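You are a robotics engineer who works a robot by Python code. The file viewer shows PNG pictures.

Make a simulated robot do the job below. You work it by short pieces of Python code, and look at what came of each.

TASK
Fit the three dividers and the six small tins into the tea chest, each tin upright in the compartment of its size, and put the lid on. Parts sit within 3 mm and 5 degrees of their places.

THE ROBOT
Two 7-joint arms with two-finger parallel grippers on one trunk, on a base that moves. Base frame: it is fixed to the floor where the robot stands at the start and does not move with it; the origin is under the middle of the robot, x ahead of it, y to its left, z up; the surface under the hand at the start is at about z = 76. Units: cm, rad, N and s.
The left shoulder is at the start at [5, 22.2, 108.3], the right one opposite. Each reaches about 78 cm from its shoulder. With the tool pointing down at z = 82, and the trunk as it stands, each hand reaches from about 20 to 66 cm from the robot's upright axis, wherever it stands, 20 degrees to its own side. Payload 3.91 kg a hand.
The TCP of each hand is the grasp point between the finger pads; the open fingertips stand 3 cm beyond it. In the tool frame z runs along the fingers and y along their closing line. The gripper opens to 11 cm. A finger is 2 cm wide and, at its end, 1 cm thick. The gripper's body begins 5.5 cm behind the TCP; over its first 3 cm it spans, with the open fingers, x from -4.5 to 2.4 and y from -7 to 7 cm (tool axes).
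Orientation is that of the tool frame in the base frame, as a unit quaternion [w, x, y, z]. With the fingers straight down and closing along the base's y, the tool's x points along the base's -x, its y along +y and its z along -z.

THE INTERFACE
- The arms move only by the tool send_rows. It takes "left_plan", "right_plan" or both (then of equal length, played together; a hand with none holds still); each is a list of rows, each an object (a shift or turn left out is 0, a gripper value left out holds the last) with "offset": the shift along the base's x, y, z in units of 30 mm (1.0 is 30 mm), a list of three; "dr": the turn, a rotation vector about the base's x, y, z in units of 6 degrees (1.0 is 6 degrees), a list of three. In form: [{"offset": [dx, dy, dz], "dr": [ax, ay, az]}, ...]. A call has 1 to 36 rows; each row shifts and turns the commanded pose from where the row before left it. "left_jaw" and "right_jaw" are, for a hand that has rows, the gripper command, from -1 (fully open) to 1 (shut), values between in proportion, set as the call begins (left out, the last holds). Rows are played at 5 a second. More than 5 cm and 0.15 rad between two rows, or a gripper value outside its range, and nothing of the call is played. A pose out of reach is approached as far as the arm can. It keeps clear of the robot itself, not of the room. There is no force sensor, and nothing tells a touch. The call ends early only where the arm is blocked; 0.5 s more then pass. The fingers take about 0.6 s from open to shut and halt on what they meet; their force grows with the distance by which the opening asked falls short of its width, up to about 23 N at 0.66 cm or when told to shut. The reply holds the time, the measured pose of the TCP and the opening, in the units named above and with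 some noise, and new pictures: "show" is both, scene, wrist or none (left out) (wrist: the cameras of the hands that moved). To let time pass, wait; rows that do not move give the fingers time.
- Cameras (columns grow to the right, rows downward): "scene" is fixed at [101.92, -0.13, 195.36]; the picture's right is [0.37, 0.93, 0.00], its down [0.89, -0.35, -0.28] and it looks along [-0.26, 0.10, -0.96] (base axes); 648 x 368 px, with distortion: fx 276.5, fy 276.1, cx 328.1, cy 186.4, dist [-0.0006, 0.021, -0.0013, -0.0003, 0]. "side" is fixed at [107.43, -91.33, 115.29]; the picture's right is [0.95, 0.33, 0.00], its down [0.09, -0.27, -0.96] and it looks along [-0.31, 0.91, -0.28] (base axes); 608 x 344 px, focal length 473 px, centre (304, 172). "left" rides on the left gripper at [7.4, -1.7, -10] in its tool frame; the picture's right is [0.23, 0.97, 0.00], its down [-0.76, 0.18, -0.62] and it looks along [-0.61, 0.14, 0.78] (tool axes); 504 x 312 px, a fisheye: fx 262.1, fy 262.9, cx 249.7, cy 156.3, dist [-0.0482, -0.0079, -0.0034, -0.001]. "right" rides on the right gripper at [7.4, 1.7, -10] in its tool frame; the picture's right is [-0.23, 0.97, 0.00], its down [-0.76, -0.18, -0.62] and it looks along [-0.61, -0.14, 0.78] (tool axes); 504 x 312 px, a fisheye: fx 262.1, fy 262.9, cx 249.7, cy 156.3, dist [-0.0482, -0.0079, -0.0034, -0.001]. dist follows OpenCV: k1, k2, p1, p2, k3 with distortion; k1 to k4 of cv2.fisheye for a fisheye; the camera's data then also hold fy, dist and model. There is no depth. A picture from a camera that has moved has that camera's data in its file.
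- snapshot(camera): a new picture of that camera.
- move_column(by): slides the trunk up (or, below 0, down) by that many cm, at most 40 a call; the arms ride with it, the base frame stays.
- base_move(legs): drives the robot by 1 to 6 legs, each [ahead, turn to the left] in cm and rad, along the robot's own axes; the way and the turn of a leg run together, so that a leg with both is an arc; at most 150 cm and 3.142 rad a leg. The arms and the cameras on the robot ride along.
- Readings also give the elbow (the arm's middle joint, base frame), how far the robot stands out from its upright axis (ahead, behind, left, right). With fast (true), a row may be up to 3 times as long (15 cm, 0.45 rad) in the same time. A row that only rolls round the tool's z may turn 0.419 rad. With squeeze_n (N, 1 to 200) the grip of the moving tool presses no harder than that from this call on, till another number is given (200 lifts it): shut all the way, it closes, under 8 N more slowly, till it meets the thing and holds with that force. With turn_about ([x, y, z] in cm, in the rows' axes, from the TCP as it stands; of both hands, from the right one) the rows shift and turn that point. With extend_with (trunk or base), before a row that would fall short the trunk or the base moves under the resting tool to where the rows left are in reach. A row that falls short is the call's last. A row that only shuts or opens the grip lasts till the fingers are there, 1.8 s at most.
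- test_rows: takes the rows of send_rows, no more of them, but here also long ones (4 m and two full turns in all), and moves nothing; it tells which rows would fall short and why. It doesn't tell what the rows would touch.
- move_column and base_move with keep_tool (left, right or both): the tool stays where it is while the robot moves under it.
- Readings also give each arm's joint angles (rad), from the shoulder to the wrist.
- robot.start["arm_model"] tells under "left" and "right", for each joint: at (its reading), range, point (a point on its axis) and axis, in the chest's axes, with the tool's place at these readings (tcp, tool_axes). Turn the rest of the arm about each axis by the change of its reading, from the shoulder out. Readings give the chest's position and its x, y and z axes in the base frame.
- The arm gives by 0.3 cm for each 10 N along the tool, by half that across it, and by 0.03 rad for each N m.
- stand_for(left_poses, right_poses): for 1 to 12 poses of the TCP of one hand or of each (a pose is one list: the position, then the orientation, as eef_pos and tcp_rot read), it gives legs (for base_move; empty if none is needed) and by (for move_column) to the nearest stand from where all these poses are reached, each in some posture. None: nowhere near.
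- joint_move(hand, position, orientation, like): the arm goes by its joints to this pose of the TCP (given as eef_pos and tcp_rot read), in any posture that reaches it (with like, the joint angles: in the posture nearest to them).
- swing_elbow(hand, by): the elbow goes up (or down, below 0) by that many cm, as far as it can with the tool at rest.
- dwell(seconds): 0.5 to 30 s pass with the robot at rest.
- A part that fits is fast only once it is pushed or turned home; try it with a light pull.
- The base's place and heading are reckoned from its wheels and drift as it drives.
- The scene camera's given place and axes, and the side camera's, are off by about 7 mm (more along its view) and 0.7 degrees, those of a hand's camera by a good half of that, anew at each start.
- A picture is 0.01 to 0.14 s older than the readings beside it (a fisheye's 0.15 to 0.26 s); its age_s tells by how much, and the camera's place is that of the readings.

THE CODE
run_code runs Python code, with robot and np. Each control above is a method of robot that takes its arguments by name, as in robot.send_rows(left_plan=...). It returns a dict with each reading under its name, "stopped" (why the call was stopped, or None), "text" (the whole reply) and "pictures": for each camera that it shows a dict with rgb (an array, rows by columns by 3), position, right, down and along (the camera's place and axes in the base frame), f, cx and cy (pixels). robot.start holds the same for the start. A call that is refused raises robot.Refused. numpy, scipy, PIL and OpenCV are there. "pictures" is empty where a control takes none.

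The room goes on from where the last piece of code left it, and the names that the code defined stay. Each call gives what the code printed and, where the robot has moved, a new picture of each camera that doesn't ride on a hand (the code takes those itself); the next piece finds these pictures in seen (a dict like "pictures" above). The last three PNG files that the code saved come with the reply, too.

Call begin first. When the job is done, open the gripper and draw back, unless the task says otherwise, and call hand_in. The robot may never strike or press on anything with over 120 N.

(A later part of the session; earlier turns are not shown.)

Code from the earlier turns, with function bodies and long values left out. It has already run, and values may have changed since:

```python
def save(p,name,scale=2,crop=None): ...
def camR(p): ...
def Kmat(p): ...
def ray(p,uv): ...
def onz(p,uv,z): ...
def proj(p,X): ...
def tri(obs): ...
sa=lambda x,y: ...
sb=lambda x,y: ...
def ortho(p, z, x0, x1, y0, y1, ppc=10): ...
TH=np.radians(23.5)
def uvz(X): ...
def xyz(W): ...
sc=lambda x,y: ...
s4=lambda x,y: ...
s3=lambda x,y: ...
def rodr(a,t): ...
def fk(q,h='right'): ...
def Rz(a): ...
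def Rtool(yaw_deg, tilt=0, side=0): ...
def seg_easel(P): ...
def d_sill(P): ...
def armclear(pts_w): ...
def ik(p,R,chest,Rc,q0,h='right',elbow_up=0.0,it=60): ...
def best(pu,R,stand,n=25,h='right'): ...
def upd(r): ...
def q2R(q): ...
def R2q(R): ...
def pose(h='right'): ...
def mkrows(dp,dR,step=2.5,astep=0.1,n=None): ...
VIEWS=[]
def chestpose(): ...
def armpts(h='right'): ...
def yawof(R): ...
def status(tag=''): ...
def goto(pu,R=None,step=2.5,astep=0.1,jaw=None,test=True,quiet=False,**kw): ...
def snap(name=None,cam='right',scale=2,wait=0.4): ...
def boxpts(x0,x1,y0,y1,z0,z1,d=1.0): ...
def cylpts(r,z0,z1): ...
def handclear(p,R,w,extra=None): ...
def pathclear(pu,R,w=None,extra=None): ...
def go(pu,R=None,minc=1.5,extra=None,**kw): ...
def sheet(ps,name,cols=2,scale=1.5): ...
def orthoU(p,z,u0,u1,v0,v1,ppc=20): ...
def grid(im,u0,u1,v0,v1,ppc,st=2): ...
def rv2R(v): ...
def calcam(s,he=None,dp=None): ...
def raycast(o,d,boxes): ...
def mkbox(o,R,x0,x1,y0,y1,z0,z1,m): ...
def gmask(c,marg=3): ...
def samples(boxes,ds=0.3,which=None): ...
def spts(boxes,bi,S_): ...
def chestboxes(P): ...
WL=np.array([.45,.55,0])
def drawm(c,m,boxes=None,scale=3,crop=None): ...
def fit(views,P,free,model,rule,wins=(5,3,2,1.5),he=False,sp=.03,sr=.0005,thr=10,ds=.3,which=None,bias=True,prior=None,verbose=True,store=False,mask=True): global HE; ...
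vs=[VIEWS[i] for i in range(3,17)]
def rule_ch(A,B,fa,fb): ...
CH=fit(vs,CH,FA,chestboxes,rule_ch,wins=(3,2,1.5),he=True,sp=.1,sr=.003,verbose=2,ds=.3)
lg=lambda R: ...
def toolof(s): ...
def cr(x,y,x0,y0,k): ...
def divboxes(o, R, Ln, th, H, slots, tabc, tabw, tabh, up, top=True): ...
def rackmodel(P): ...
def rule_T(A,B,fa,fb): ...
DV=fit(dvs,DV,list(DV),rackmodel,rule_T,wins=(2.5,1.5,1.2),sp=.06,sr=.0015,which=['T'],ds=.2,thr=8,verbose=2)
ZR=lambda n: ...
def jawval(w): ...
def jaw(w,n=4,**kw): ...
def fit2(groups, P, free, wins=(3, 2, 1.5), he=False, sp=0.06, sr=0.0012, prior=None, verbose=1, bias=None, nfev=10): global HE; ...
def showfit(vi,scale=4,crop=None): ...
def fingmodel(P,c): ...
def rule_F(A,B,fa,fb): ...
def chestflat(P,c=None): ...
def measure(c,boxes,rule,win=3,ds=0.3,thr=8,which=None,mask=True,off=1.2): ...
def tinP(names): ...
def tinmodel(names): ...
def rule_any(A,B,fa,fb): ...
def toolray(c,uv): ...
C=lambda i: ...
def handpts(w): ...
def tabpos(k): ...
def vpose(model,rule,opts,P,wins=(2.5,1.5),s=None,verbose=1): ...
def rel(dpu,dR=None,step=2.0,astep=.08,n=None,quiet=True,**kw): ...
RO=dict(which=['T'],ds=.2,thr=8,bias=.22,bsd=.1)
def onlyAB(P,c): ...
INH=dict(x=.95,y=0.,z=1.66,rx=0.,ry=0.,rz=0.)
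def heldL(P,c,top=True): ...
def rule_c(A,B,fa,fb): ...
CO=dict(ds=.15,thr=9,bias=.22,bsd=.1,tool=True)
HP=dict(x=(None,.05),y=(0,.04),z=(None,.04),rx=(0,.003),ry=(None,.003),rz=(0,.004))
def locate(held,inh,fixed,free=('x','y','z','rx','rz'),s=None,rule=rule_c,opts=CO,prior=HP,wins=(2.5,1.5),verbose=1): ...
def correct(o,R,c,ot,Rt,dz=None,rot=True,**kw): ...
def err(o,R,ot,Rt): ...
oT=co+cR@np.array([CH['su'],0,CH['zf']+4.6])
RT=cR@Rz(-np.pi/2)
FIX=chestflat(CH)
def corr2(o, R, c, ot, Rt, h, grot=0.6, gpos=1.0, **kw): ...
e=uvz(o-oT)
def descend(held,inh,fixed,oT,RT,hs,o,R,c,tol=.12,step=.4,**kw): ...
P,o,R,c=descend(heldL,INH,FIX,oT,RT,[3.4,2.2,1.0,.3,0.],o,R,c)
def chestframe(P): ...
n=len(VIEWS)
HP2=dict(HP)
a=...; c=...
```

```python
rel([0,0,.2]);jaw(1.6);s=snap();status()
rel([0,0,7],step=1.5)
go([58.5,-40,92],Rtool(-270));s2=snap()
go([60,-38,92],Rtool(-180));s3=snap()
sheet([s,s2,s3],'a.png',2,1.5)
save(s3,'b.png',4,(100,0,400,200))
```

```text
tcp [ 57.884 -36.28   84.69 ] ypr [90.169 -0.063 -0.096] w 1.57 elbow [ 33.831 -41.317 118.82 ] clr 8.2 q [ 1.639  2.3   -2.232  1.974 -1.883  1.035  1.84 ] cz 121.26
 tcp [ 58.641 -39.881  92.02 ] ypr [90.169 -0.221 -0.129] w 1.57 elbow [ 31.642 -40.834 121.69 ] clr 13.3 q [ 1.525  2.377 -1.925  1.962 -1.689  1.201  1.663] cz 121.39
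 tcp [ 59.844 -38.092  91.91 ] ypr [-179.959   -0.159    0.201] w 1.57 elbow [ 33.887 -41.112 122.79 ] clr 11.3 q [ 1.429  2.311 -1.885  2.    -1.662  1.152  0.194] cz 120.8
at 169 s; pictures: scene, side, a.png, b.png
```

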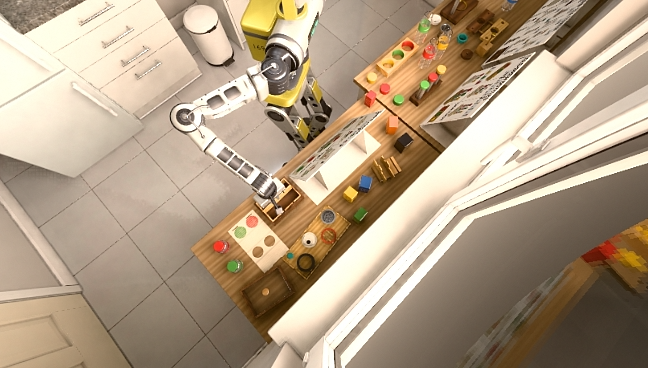

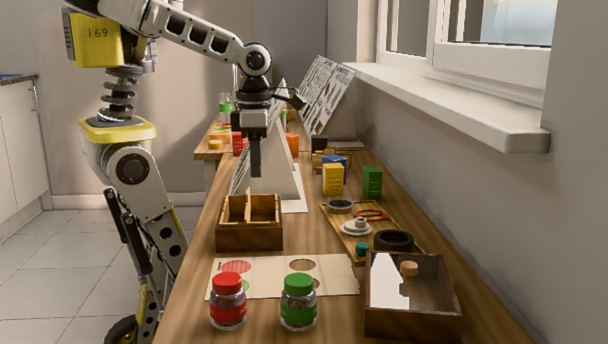

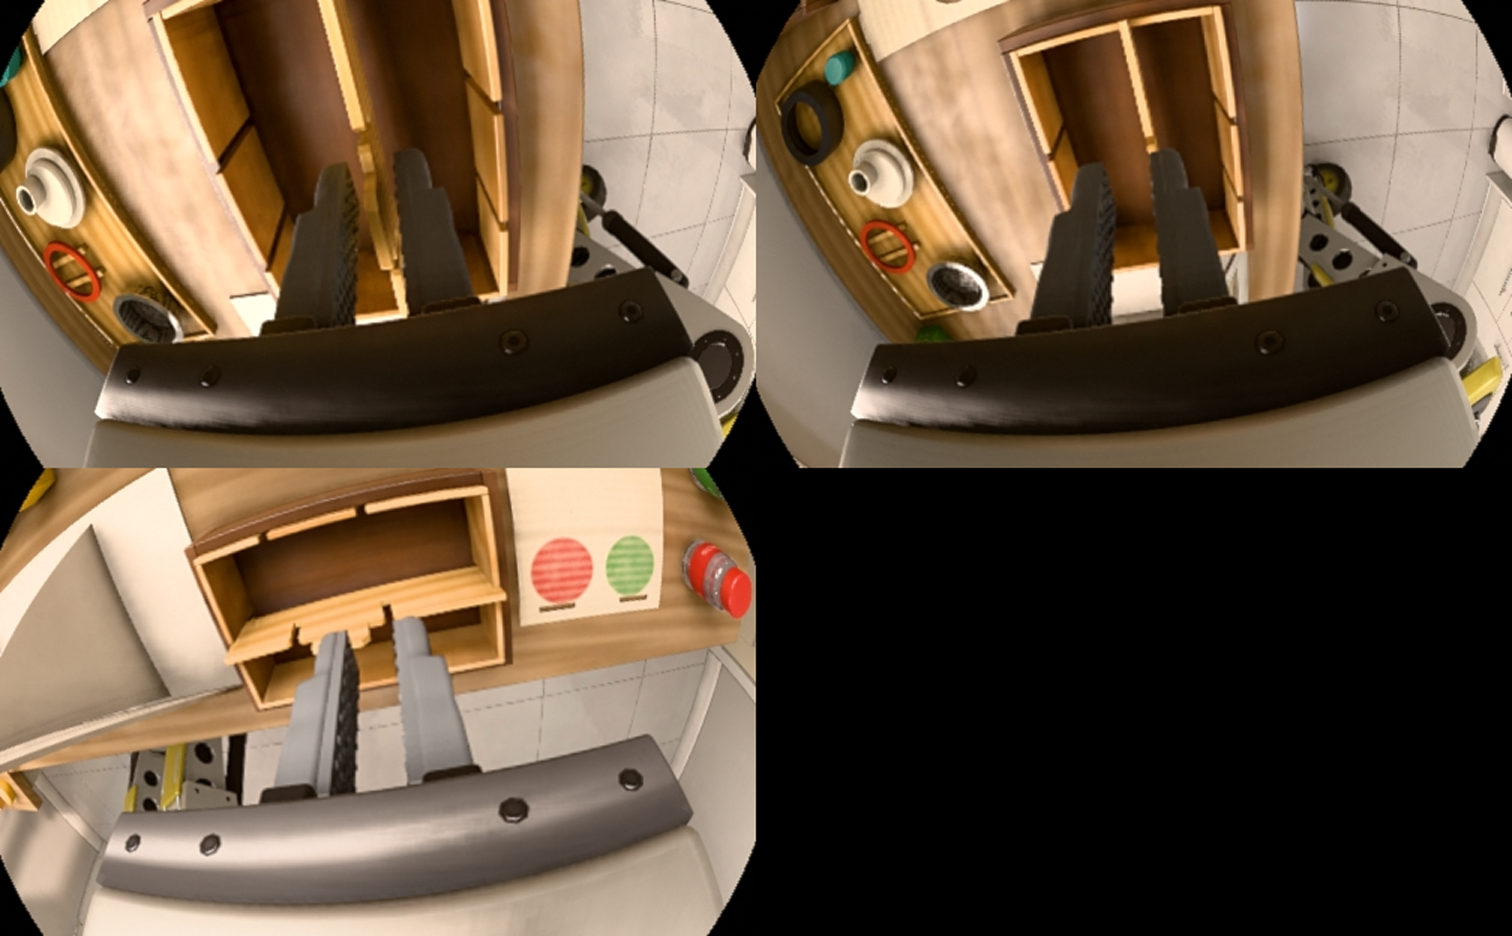

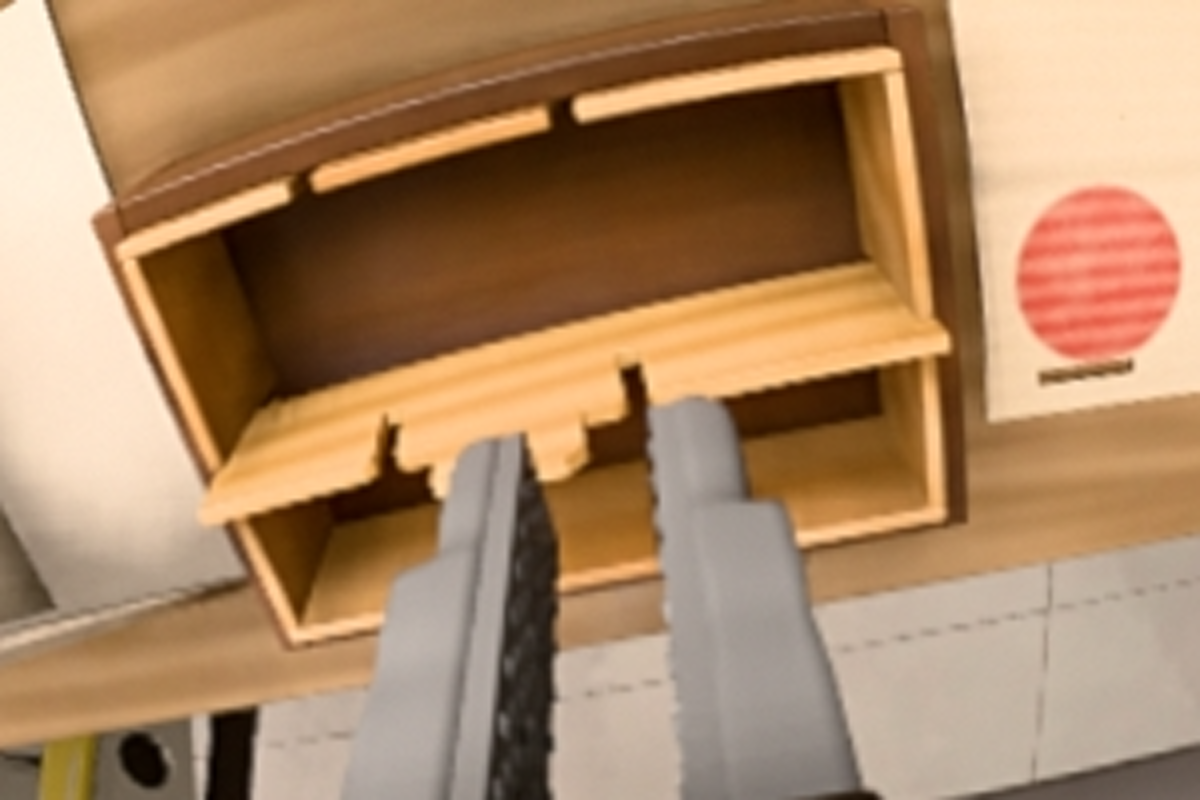

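```python
jaw(11);s4=snap()
go([61,-37,90],Rtool(-180));s5=snap()
def longin(P,top=True):
    o,R=chestframe(P)
    return divboxes(o+R@np.array([P['su']+P['lu'],P['lv'],P['zf']+4.6+P['lh']]),R@rodr([1,0,0],P['lp'])@rodr([0,1,0],P['lr'])@Rz(-np.pi/2+P['ly']),P['lL'],.4,P['lH'],[-3.75,1.54],DV['tcl'],3.2,1.8,True,top)
P=dict(CH);P.update(cv=-36.6,lu=0,lv=0,lh=1.3,lp=.04,lr=0,ly=0,lL=16.1,lH=4.6)
def rule_c2(A,B,fa,fb):
    if {A,B}=={'T','W'}: return None
    if {A,B} in ({'T','L'},{'W','L'}): return 'any'
    return rule_c(A,B,fa,fb)
CO2=dict(ds=.2,thr=9,bias=.2,bsd=.1)
P=fit2([([s2,s3,s4,s5],lambda P,c:chestflat(P)+longin(P,False),rule_c2,CO2)],P,['cu','cv','yaw','cz','tu','tv','lu','lv','lh','lp','lr','lL','lH'],wins=(5,3,1.5),prior=dict(lu=(0,.05),lr=(0,.02),cz=(0,.1)))
sheet([showfit(i,4,(100,0,400,200)) for i in (2,3)],'a.png',1,1)
```

```text
tcp [ 61.012 -37.062  90.01 ] ypr [179.817  -0.135   0.089] w 10.96 elbow [ 36.039 -41.154 122.24 ] clr 9.1 q [ 1.44   2.239 -1.948  1.976 -1.693  1.101  0.255] cz 120.8
win 1.5 [(3178, 0.181)] bias [0.269]
cu=58.436(0.032) cv=-36.680(0.032) yaw=-0.002(0.001) cz=-0.054(0.030) tu=-0.002(0.001) tv=0.009(0.001) lu=0.017(0.010) lv=-0.224(0.009) lh=1.422(0.022) lp=0.060(0.002) lr=-0.030(0.003) lL=15.963(0.039) lH=4.415(0.035)
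at 172 s; pictures: scene, side, a.png
```

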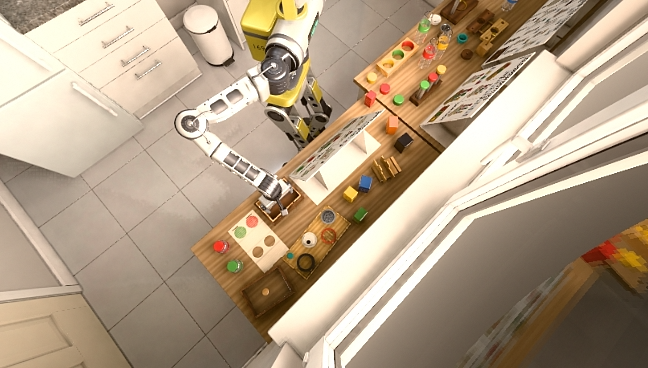

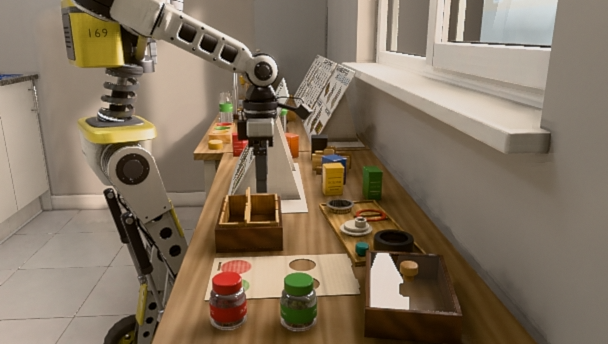

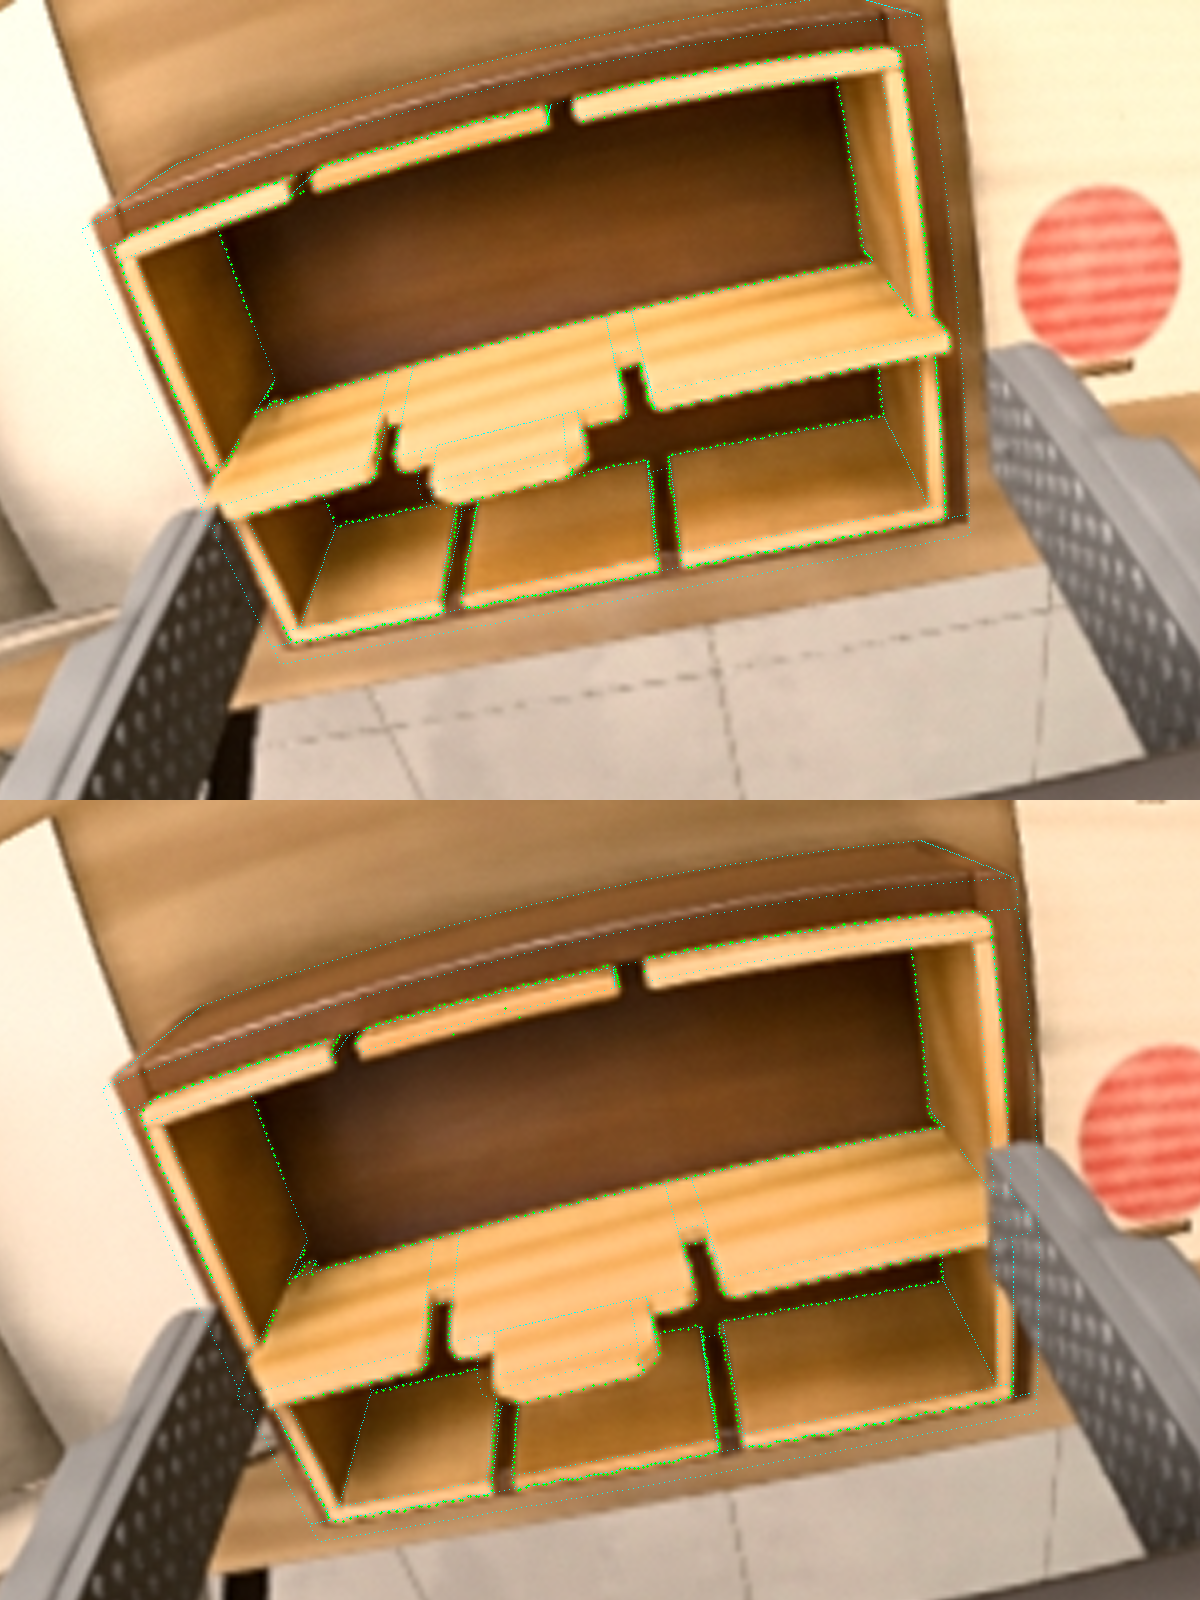

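```python
CH.update(cu=58.45,cv=-36.68)
LP=dict(P)
jaw(0)
go([58.5,-37,92],Rtool(-270))
go([57.85,-31.6,88],Rtool(-270),minc=1.0)
print(pathclear([57.85,-31.6,84.7],Rtool(-270)))
go([57.85,-31.6,86.7],Rtool(-270),minc=.8,step=.7)
s=snap();a=robot.snapshot(camera='side')['pictures']['side']
rel([0,0,-.8],step=.2);status()
s2=snap();b=robot.snapshot(camera='side')['pictures']['side']
sheet([s,s2],'a.png',2,1.5)
sheet([x['rgb'][130:260,200:300] for x in(a,b)],'b.png',2,7)
```

```text
tcp [ 58.544 -36.971  91.95 ] ypr [89.913  0.32  -0.347] w 0.0 elbow [ 31.801 -40.619 121.41 ] clr 11.1 q [ 1.51   2.374 -1.922  2.07  -1.733  1.203  1.794] cz 120.98
 tcp [ 57.814 -31.55   87.98 ] ypr [89.914 -0.096  0.063] w 0.0 elbow [ 33.915 -41.375 120.08 ] clr 6.7 q [ 1.531  2.292 -2.086  2.183 -1.881  1.117  2.026] cz 120.51
1.1389676372544104
 tcp [ 57.869 -31.726  86.83 ] ypr [89.914 -0.096  0.063] w 0.0 elbow [ 35.134 -41.305 120.6  ] clr 6.1 q [ 1.546  2.255 -2.166  2.142 -1.918  1.056  2.047] cz 121.16
 tcp [ 57.725 -31.555  85.99 ] ypr [90.01  -0.096  0.063] w 0.0 elbow [ 35.624 -41.257 120.24 ] clr 5.7 q [ 1.553  2.239 -2.199  2.128 -1.934  1.031  2.056] cz 121.16
at 184 s; pictures: scene, side, a.png, b.png
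```

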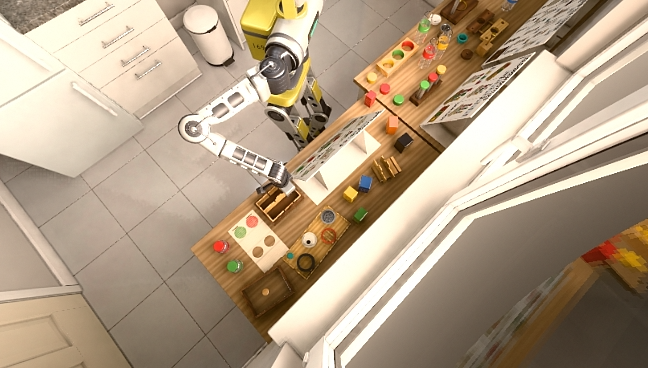

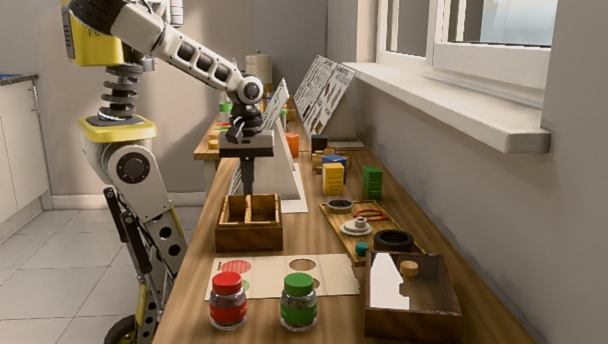

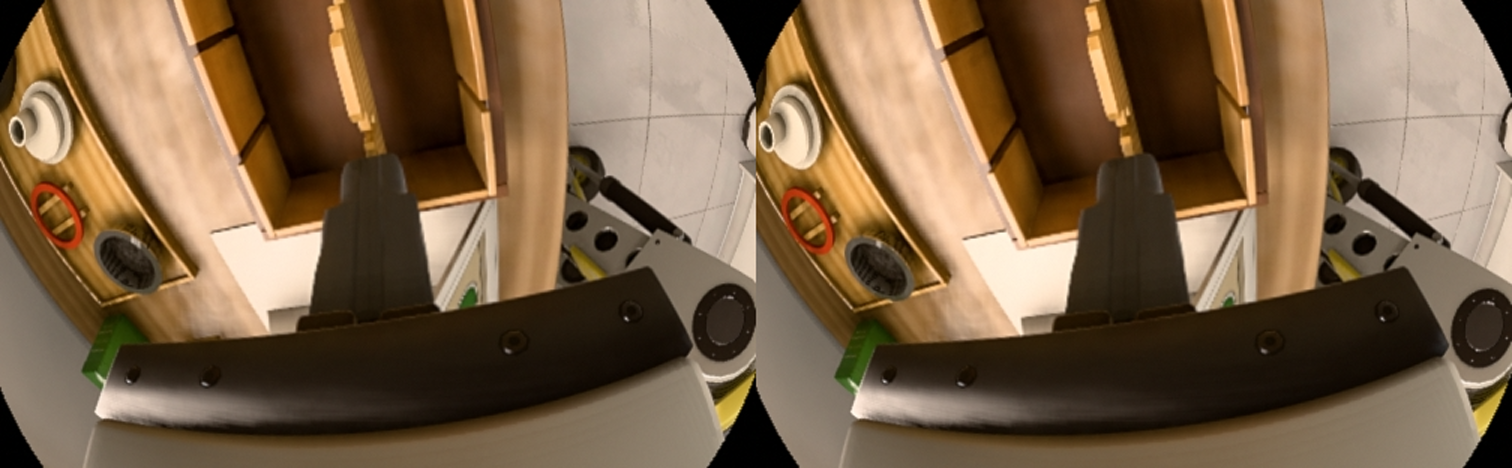

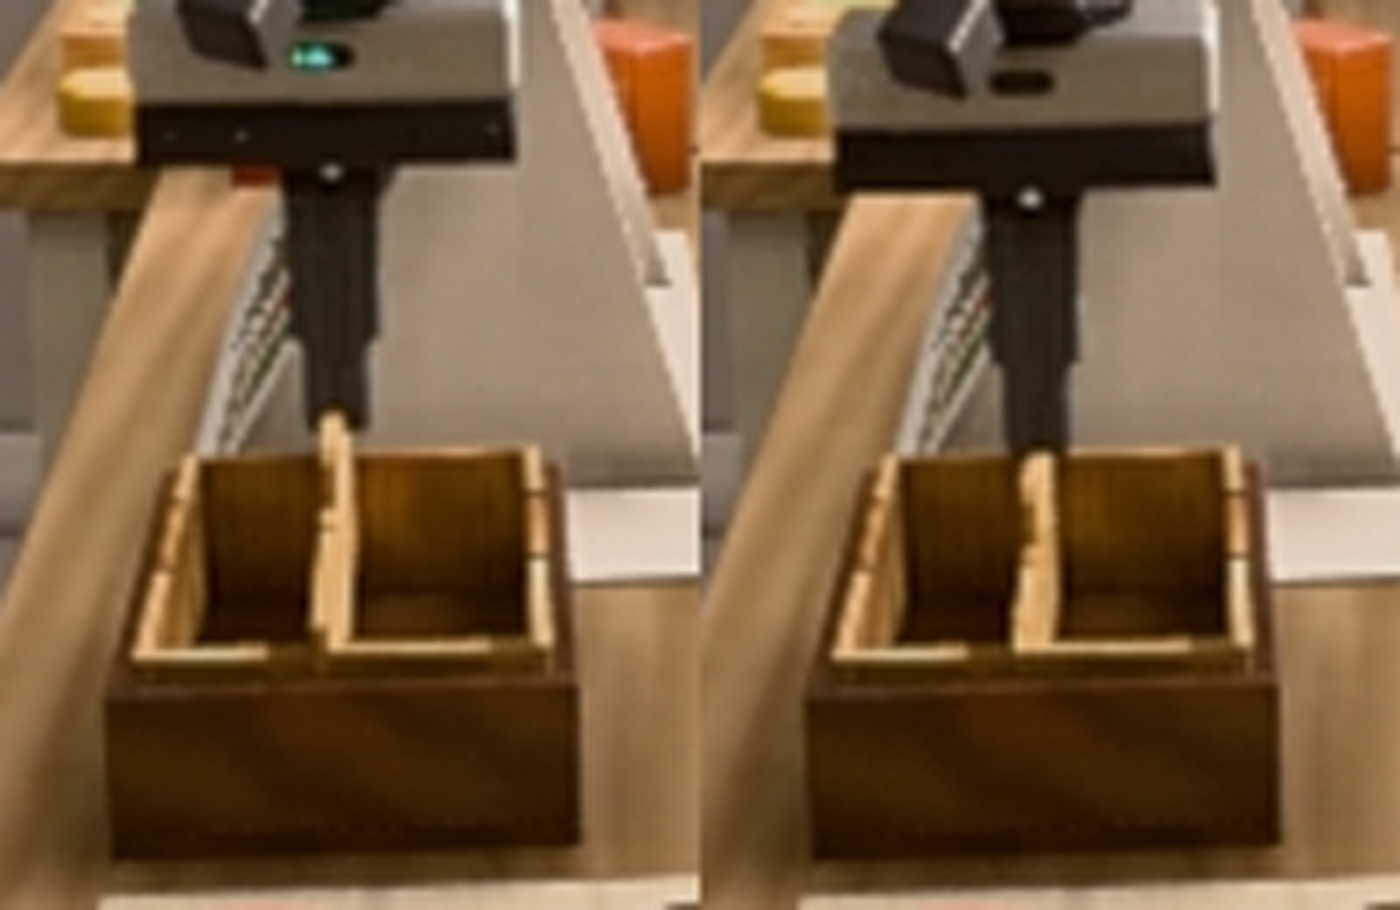

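```python
go([57.85,-32.5,91],Rtool(-270),minc=1);go([58.5,-39.5,91],Rtool(-270),jaw=-1);L=[snap()]
go([60,-38,91],Rtool(-225));L.append(snap())
go([61,-37,90],Rtool(-180));L.append(snap())
go([56.5,-36.5,92],Rtool(-95));L.append(snap())
go([55,-38,90],Rtool(-12));L.append(snap())
P=dict(LP);P.update(lv=0,lh=0,lp=0,lr=0,tu=0,tv=0,cz=0)
P=fit2([(L,lambda P,c:chestflat(P)+longin(P,False),rule_c2,CO2)],P,['cu','cv','yaw','cz','tu','tv','lu','lv','lh','lp','lr','lH'],wins=(4,2,1.5),prior=dict(lu=(0,.05),lr=(0,.02),cz=(0,.1)))
sheet([showfit(i,3,(100,0,400,220)) for i in (0,2,3,4)],'a.png',2,.9)
print(np.c_[uvz(fit2.dps[:,:3]),np.degrees(uvz(fit2.dps[:,3:]))])
```

```text
tcp [ 57.942 -32.838  90.9  ] ypr [90.01  -0.096  0.063] w 0.0 elbow [ 33.183 -41.101 121.83 ] clr 8.5 q [ 1.499  2.33  -1.991  2.185 -1.812  1.161  1.967] cz 121.27
 tcp [ 58.592 -39.292  91.1  ] ypr [90.01   0.126  0.192] w 10.99 elbow [ 32.409 -40.775 121.95 ] clr 12.4 q [ 1.501  2.353 -1.962  1.97  -1.707  1.152  1.71 ] cz 121.48
 tcp [ 60.066 -37.959  90.87 ] ypr [135.296   0.204  -0.155] w 10.99 elbow [ 34.085 -41.133 122.61 ] clr 10.8 q [ 1.466  2.295 -1.951  1.979 -1.696  1.117  0.981] cz 121.43
 tcp [ 60.936 -37.16   90.04 ] ypr [-179.959   -0.023    0.112] w 10.99 elbow [ 36.23  -41.466 122.88 ] clr 9.1 q [ 1.45   2.234 -1.972  1.969 -1.703  1.087  0.251] cz 121.5
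 tcp [ 56.443 -36.384  91.91 ] ypr [-94.535   0.04    0.253] w 10.99 elbow [ 31.92 -40.42 125.9 ] clr 12.1 q [ 1.314  2.381 -1.915  2.126 -1.693  1.026 -1.243] cz 121.48
 tcp [ 54.825 -38.025  90.05 ] ypr [-11.908  -0.091  -0.24 ] w 10.99 elbow [ 32.563 -40.471 127.29 ] clr 13.2 q [ 1.234  2.377 -1.972  2.087 -1.679  0.901 -2.737] cz 121.14
win 1.5 [(3804, 0.148)] bias [0.165]
cu=58.462(0.028) cv=-36.651(0.028) yaw=-0.004(0.001) cz=-0.064(0.026) tu=0.001(0.001) tv=0.001(0.001) lu=0.032(0.004) lv=-0.033(0.009) lh=0.095(0.012) lp=0.001(0.002) lr=-0.008(0.002) lH=4.923(0.115)
[[-0.088 -0.072 -0.116 -0.02  -0.009 -0.016]
 [ 0.027  0.015  0.03   0.041 -0.026  0.022]
 [ 0.02   0.056  0.078  0.006  0.1   -0.02 ]
 [ 0.029  0.006  0.063 -0.048 -0.039  0.032]
 [ 0.016 -0.004 -0.033  0.02  -0.017 -0.015]]
at 199 s; pictures: scene, side, a.png
```

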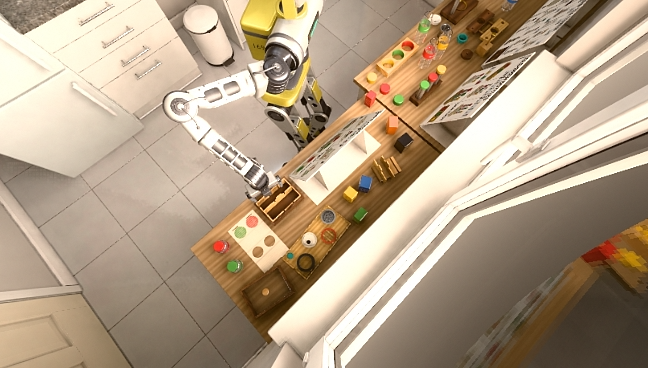

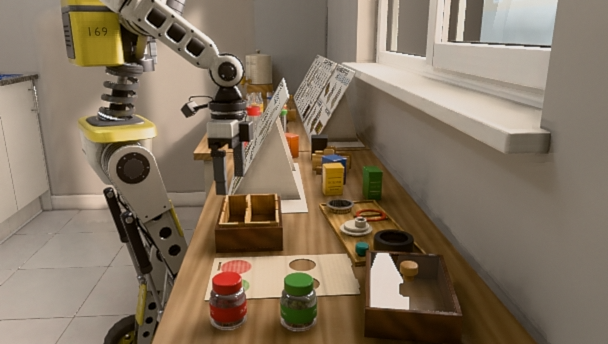

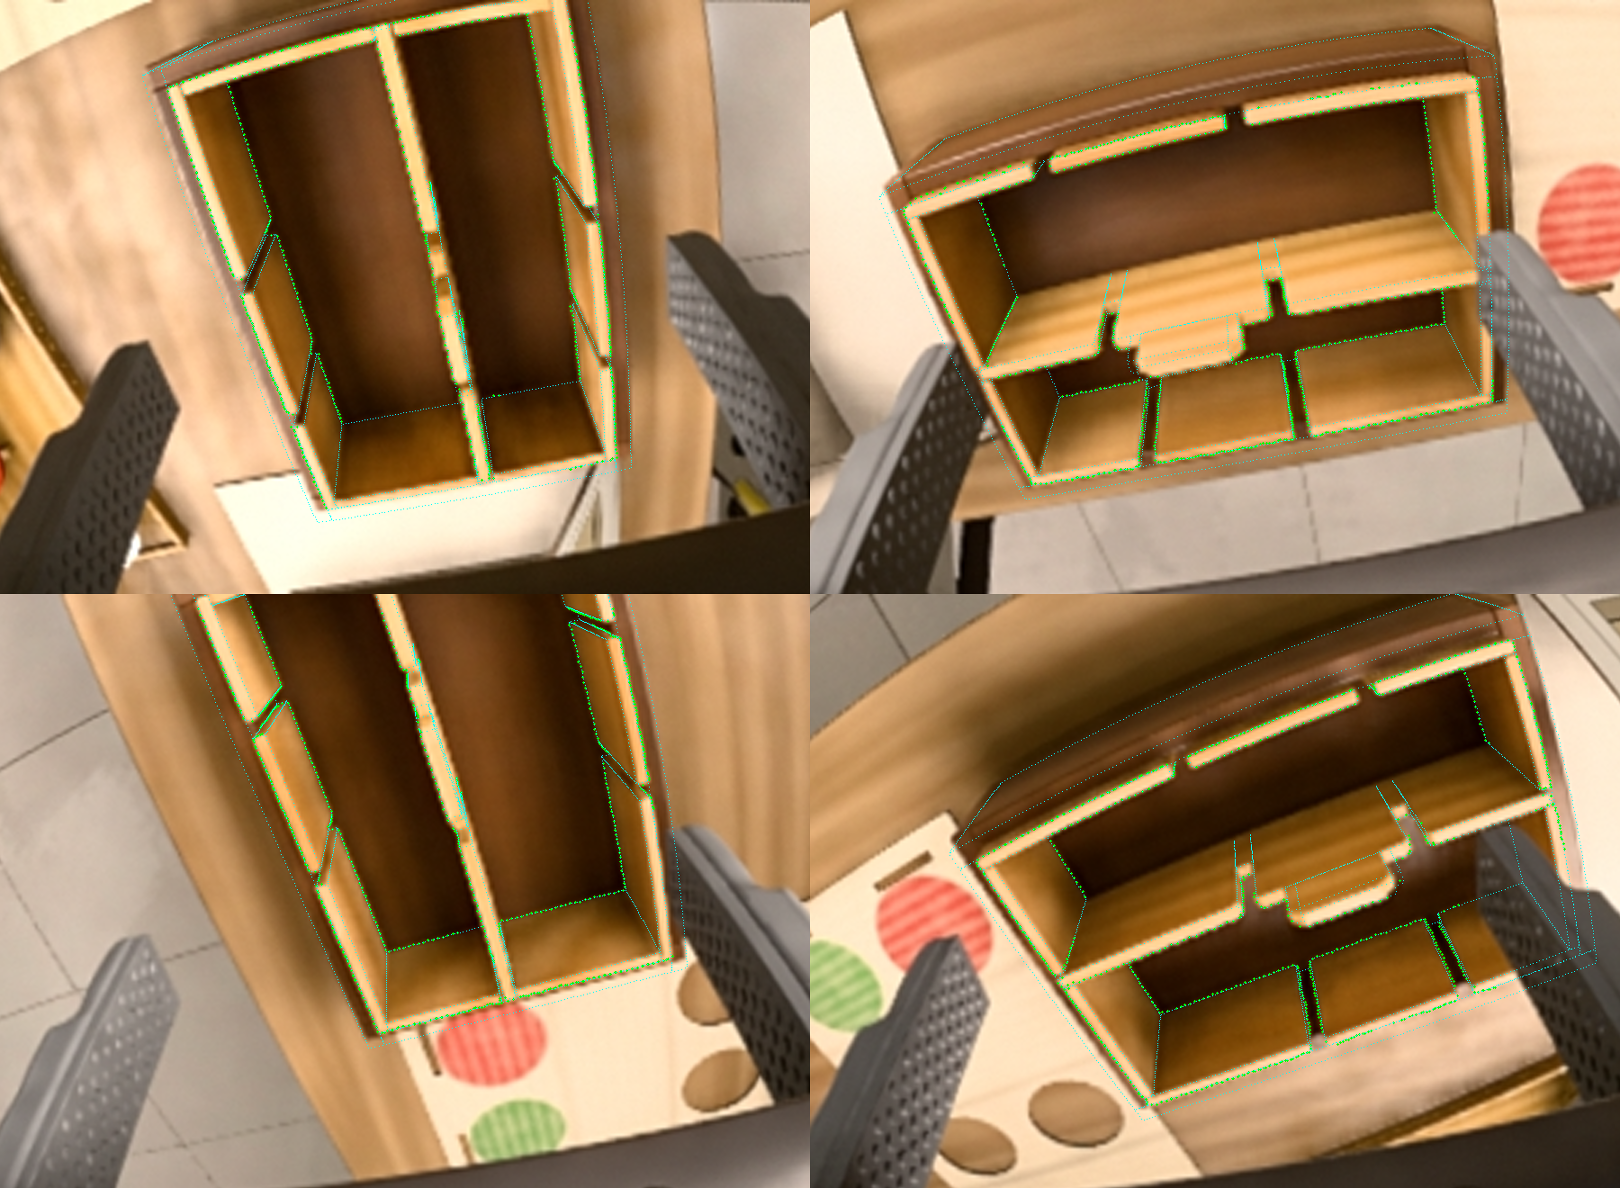

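```python
CH.update(cu=P['cu'],cv=P['cv'],yaw=-.003);LP=dict(P)
a=L[0]['rgb'][0:40,205:255];b=L[3]['rgb'][115:155,245:295];d=L[4]['rgb'][110:150,165:215];e=L[2]['rgb'][105:145,140:190]
sheet([a,b,d,e],'a.png',2,14)
def divpos(k,off):
    y=DV[k+'y'];return np.array([DV[k+'u']+off*np.cos(y),DV[k+'v']+off*np.sin(y),DV['z']]),np.degrees(y)
jaw(2.0)
go([57,-40,96],Rtool(-100));go([66,-41,97],Rtool(-180));go([78,-38,98],Rtool(-185));go([81,-18,97],Rtool(-190))
gp,ty=divpos('B',1.1);gR=Rtool(ty-180)
go([gp[0],gp[1],94],gR);s=snap()
save(drawm(calcam(s),None,rackmodel(DV)[:16],3,(120,0,400,230)),'b.png',1)
```

```text
tcp [ 57.055 -39.943  95.97 ] ypr [-100.426    0.143    0.179] w 2.02 elbow [ 31.766 -39.797 128.41 ] clr 16.3 q [ 1.215  2.433 -1.745  2.039 -1.497  1.084 -1.326] cz 121.14
 tcp [ 66.061 -40.948  96.99 ] ypr [-179.958   -0.154   -0.383] w 2.02 elbow [ 39.496 -41.054 126.98 ] clr 15.0 q [ 1.169  2.155 -1.607  1.763 -1.405  1.166  0.065] cz 121.17
 tcp [ 77.952 -38.027  97.98 ] ypr [175.613  -0.132   0.094] w 2.02 elbow [ 50.177 -39.134 123.43 ] clr 15.4 q [ 1.115  1.778 -1.382  1.41  -1.438  1.335  0.202] cz 121.17
 tcp [ 80.917 -17.966  97.22 ] ypr [169.827   0.315   0.268] w 2.02 elbow [ 57.603 -34.719 119.25 ] clr 10.2 q [ 1.122  1.443 -1.243  1.653 -1.642  1.457  0.88 ] cz 121.17
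 tcp [82.267  7.934 93.68 ] ypr [162.116  -0.229  -0.011] w 2.02 elbow [ 67.403 -16.67  114.41 ] clr 6.8 q [ 1.248  0.714 -1.34   1.335 -1.808  1.529  1.408] cz 121.59
at 216 s; pictures: scene, side, a.png, b.png
```

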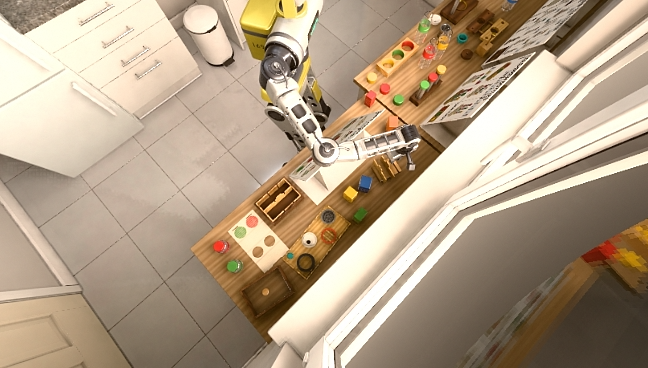

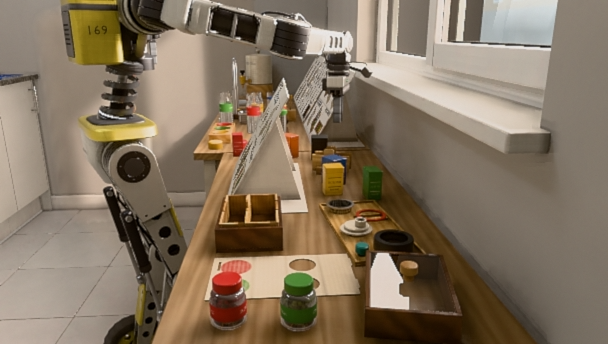

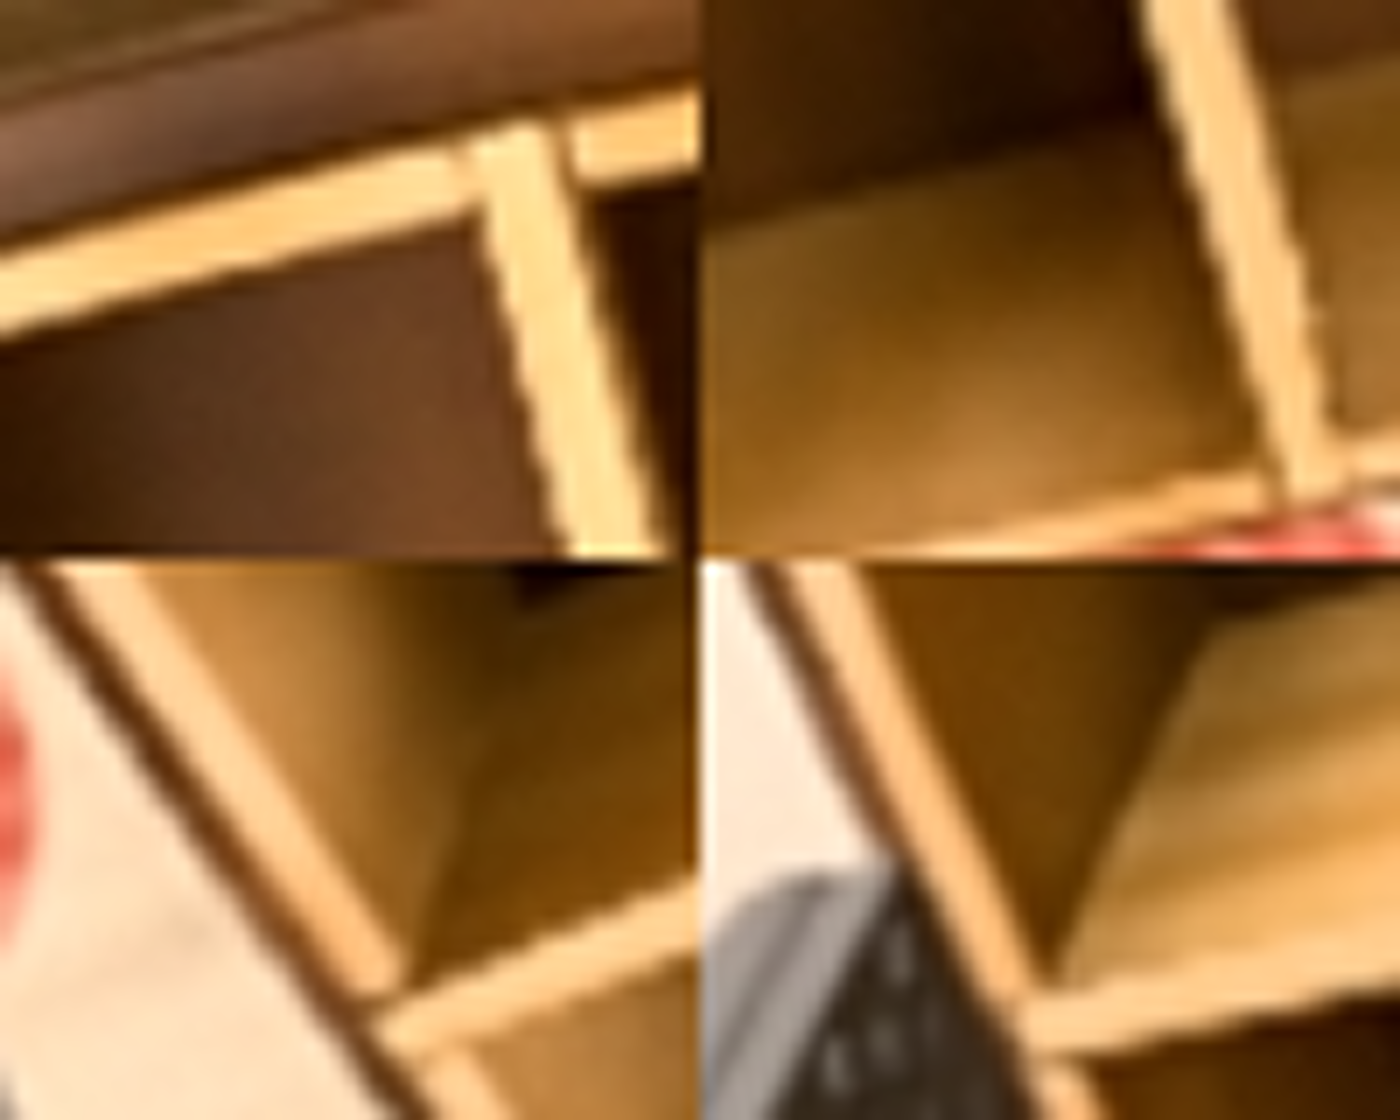

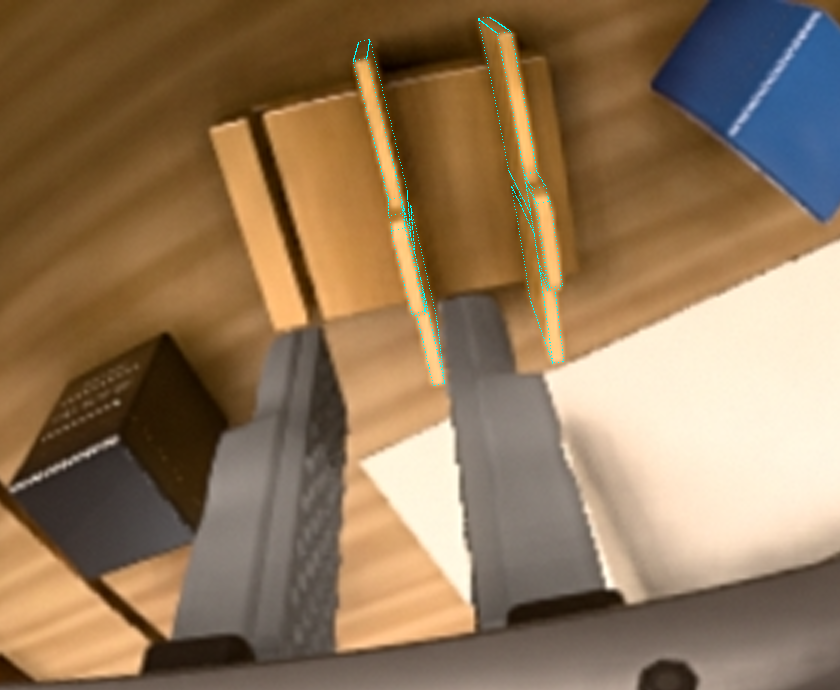

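```python
def rule_o(A,B,fa,fb):
    if {A,B}=={'D','bg'}: return WL*(1 if A=='D' else -1)
P=dict(CH);P.update(ztab=76.05)
Pv=dict(P);Pv.update(cu=58.461,cv=-37.199)
Q=fit2([(vs[1:],chestflat,rule_ch,dict(bias=.21,ds=.6)),(vs[1:],lambda P,c:chestboxes(P),rule_o,dict(bias=.2,ds=.3,which=['D']))],Pv,['zo','to','ztab'],wins=(3,2,1.5))
sheet([drawm(fit2.cams[i],None,chestboxes(Q),3,(100,0,400,220)) for i in (1,7,9,4)],'a.png',2,.9)
r=upd(robot.swing_elbow(hand='right',by=9));status('swing')
rackAB=lambda P,c=None:rackmodel(P)[:16]
p,R,s=vpose(rackAB,rule_T,RO,DV);print(uvz(p),yawof(R))
rel(np.r_[gp[:2],87]-uvz(p),gR@R.T)
p,R,s=vpose(rackAB,rule_T,RO,DV);print(uvz(p),yawof(R),gp);status()
rel(np.r_[gp[:2],83.0]-uvz(p),rv2R(lg(gR@R.T)*.5),step=1)
p,R,s=vpose(rackAB,rule_T,RO,DV);print(uvz(p),yawof(R),gp);status()
save(showfit(0,3,(120,0,400,230)),'b.png',1)
```

```text
win 1.5 [(2993, 0.165), (1284, 0.307)] bias [0.149 0.36 ]
zo=81.029(0.014) to=0.793(0.010) ztab=76.092(0.094)
swing tcp [82.292  7.891 93.71 ] ypr [162.116  -0.109  -0.12 ] w 2.02 elbow [ 68.362 -15.167 123.46 ] clr 12.4 q [ 1.712  0.668 -2.094  1.344 -1.349  1.175  1.412] cz 121.16
win 1.5 [(326, 0.148)] bias [0.243]

[82.339  7.943 93.708] [162.368  -0.141  -0.102]
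win 1.5 [(294, 0.163)] bias [0.134]

[82.204  7.742 87.008] [161.875   0.233   0.098] [82.206  7.827 81.606]
 tcp [82.197  7.572 87.01 ] ypr [161.888   0.338   0.131] w 2.02 elbow [ 68.735 -13.683 120.07 ] clr 8.2 q [ 1.566  0.621 -2.11   1.258 -1.398  1.059  1.414] cz 121.18
win 1.5 [(194, 0.182)] bias [0.125]

[82.202  7.858 83.012] [162.34   -0.211  -0.074] [82.206  7.827 81.606]
 tcp [82.122  7.877 82.92 ] ypr [162.345  -0.229  -0.012] w 2.02 elbow [ 68.542 -12.421 117.12 ] clr 6.0 q [ 1.468  0.578 -2.101  1.162 -1.4    0.998  1.365] cz 121.18
at 222 s; pictures: scene, side, a.png, b.png
```

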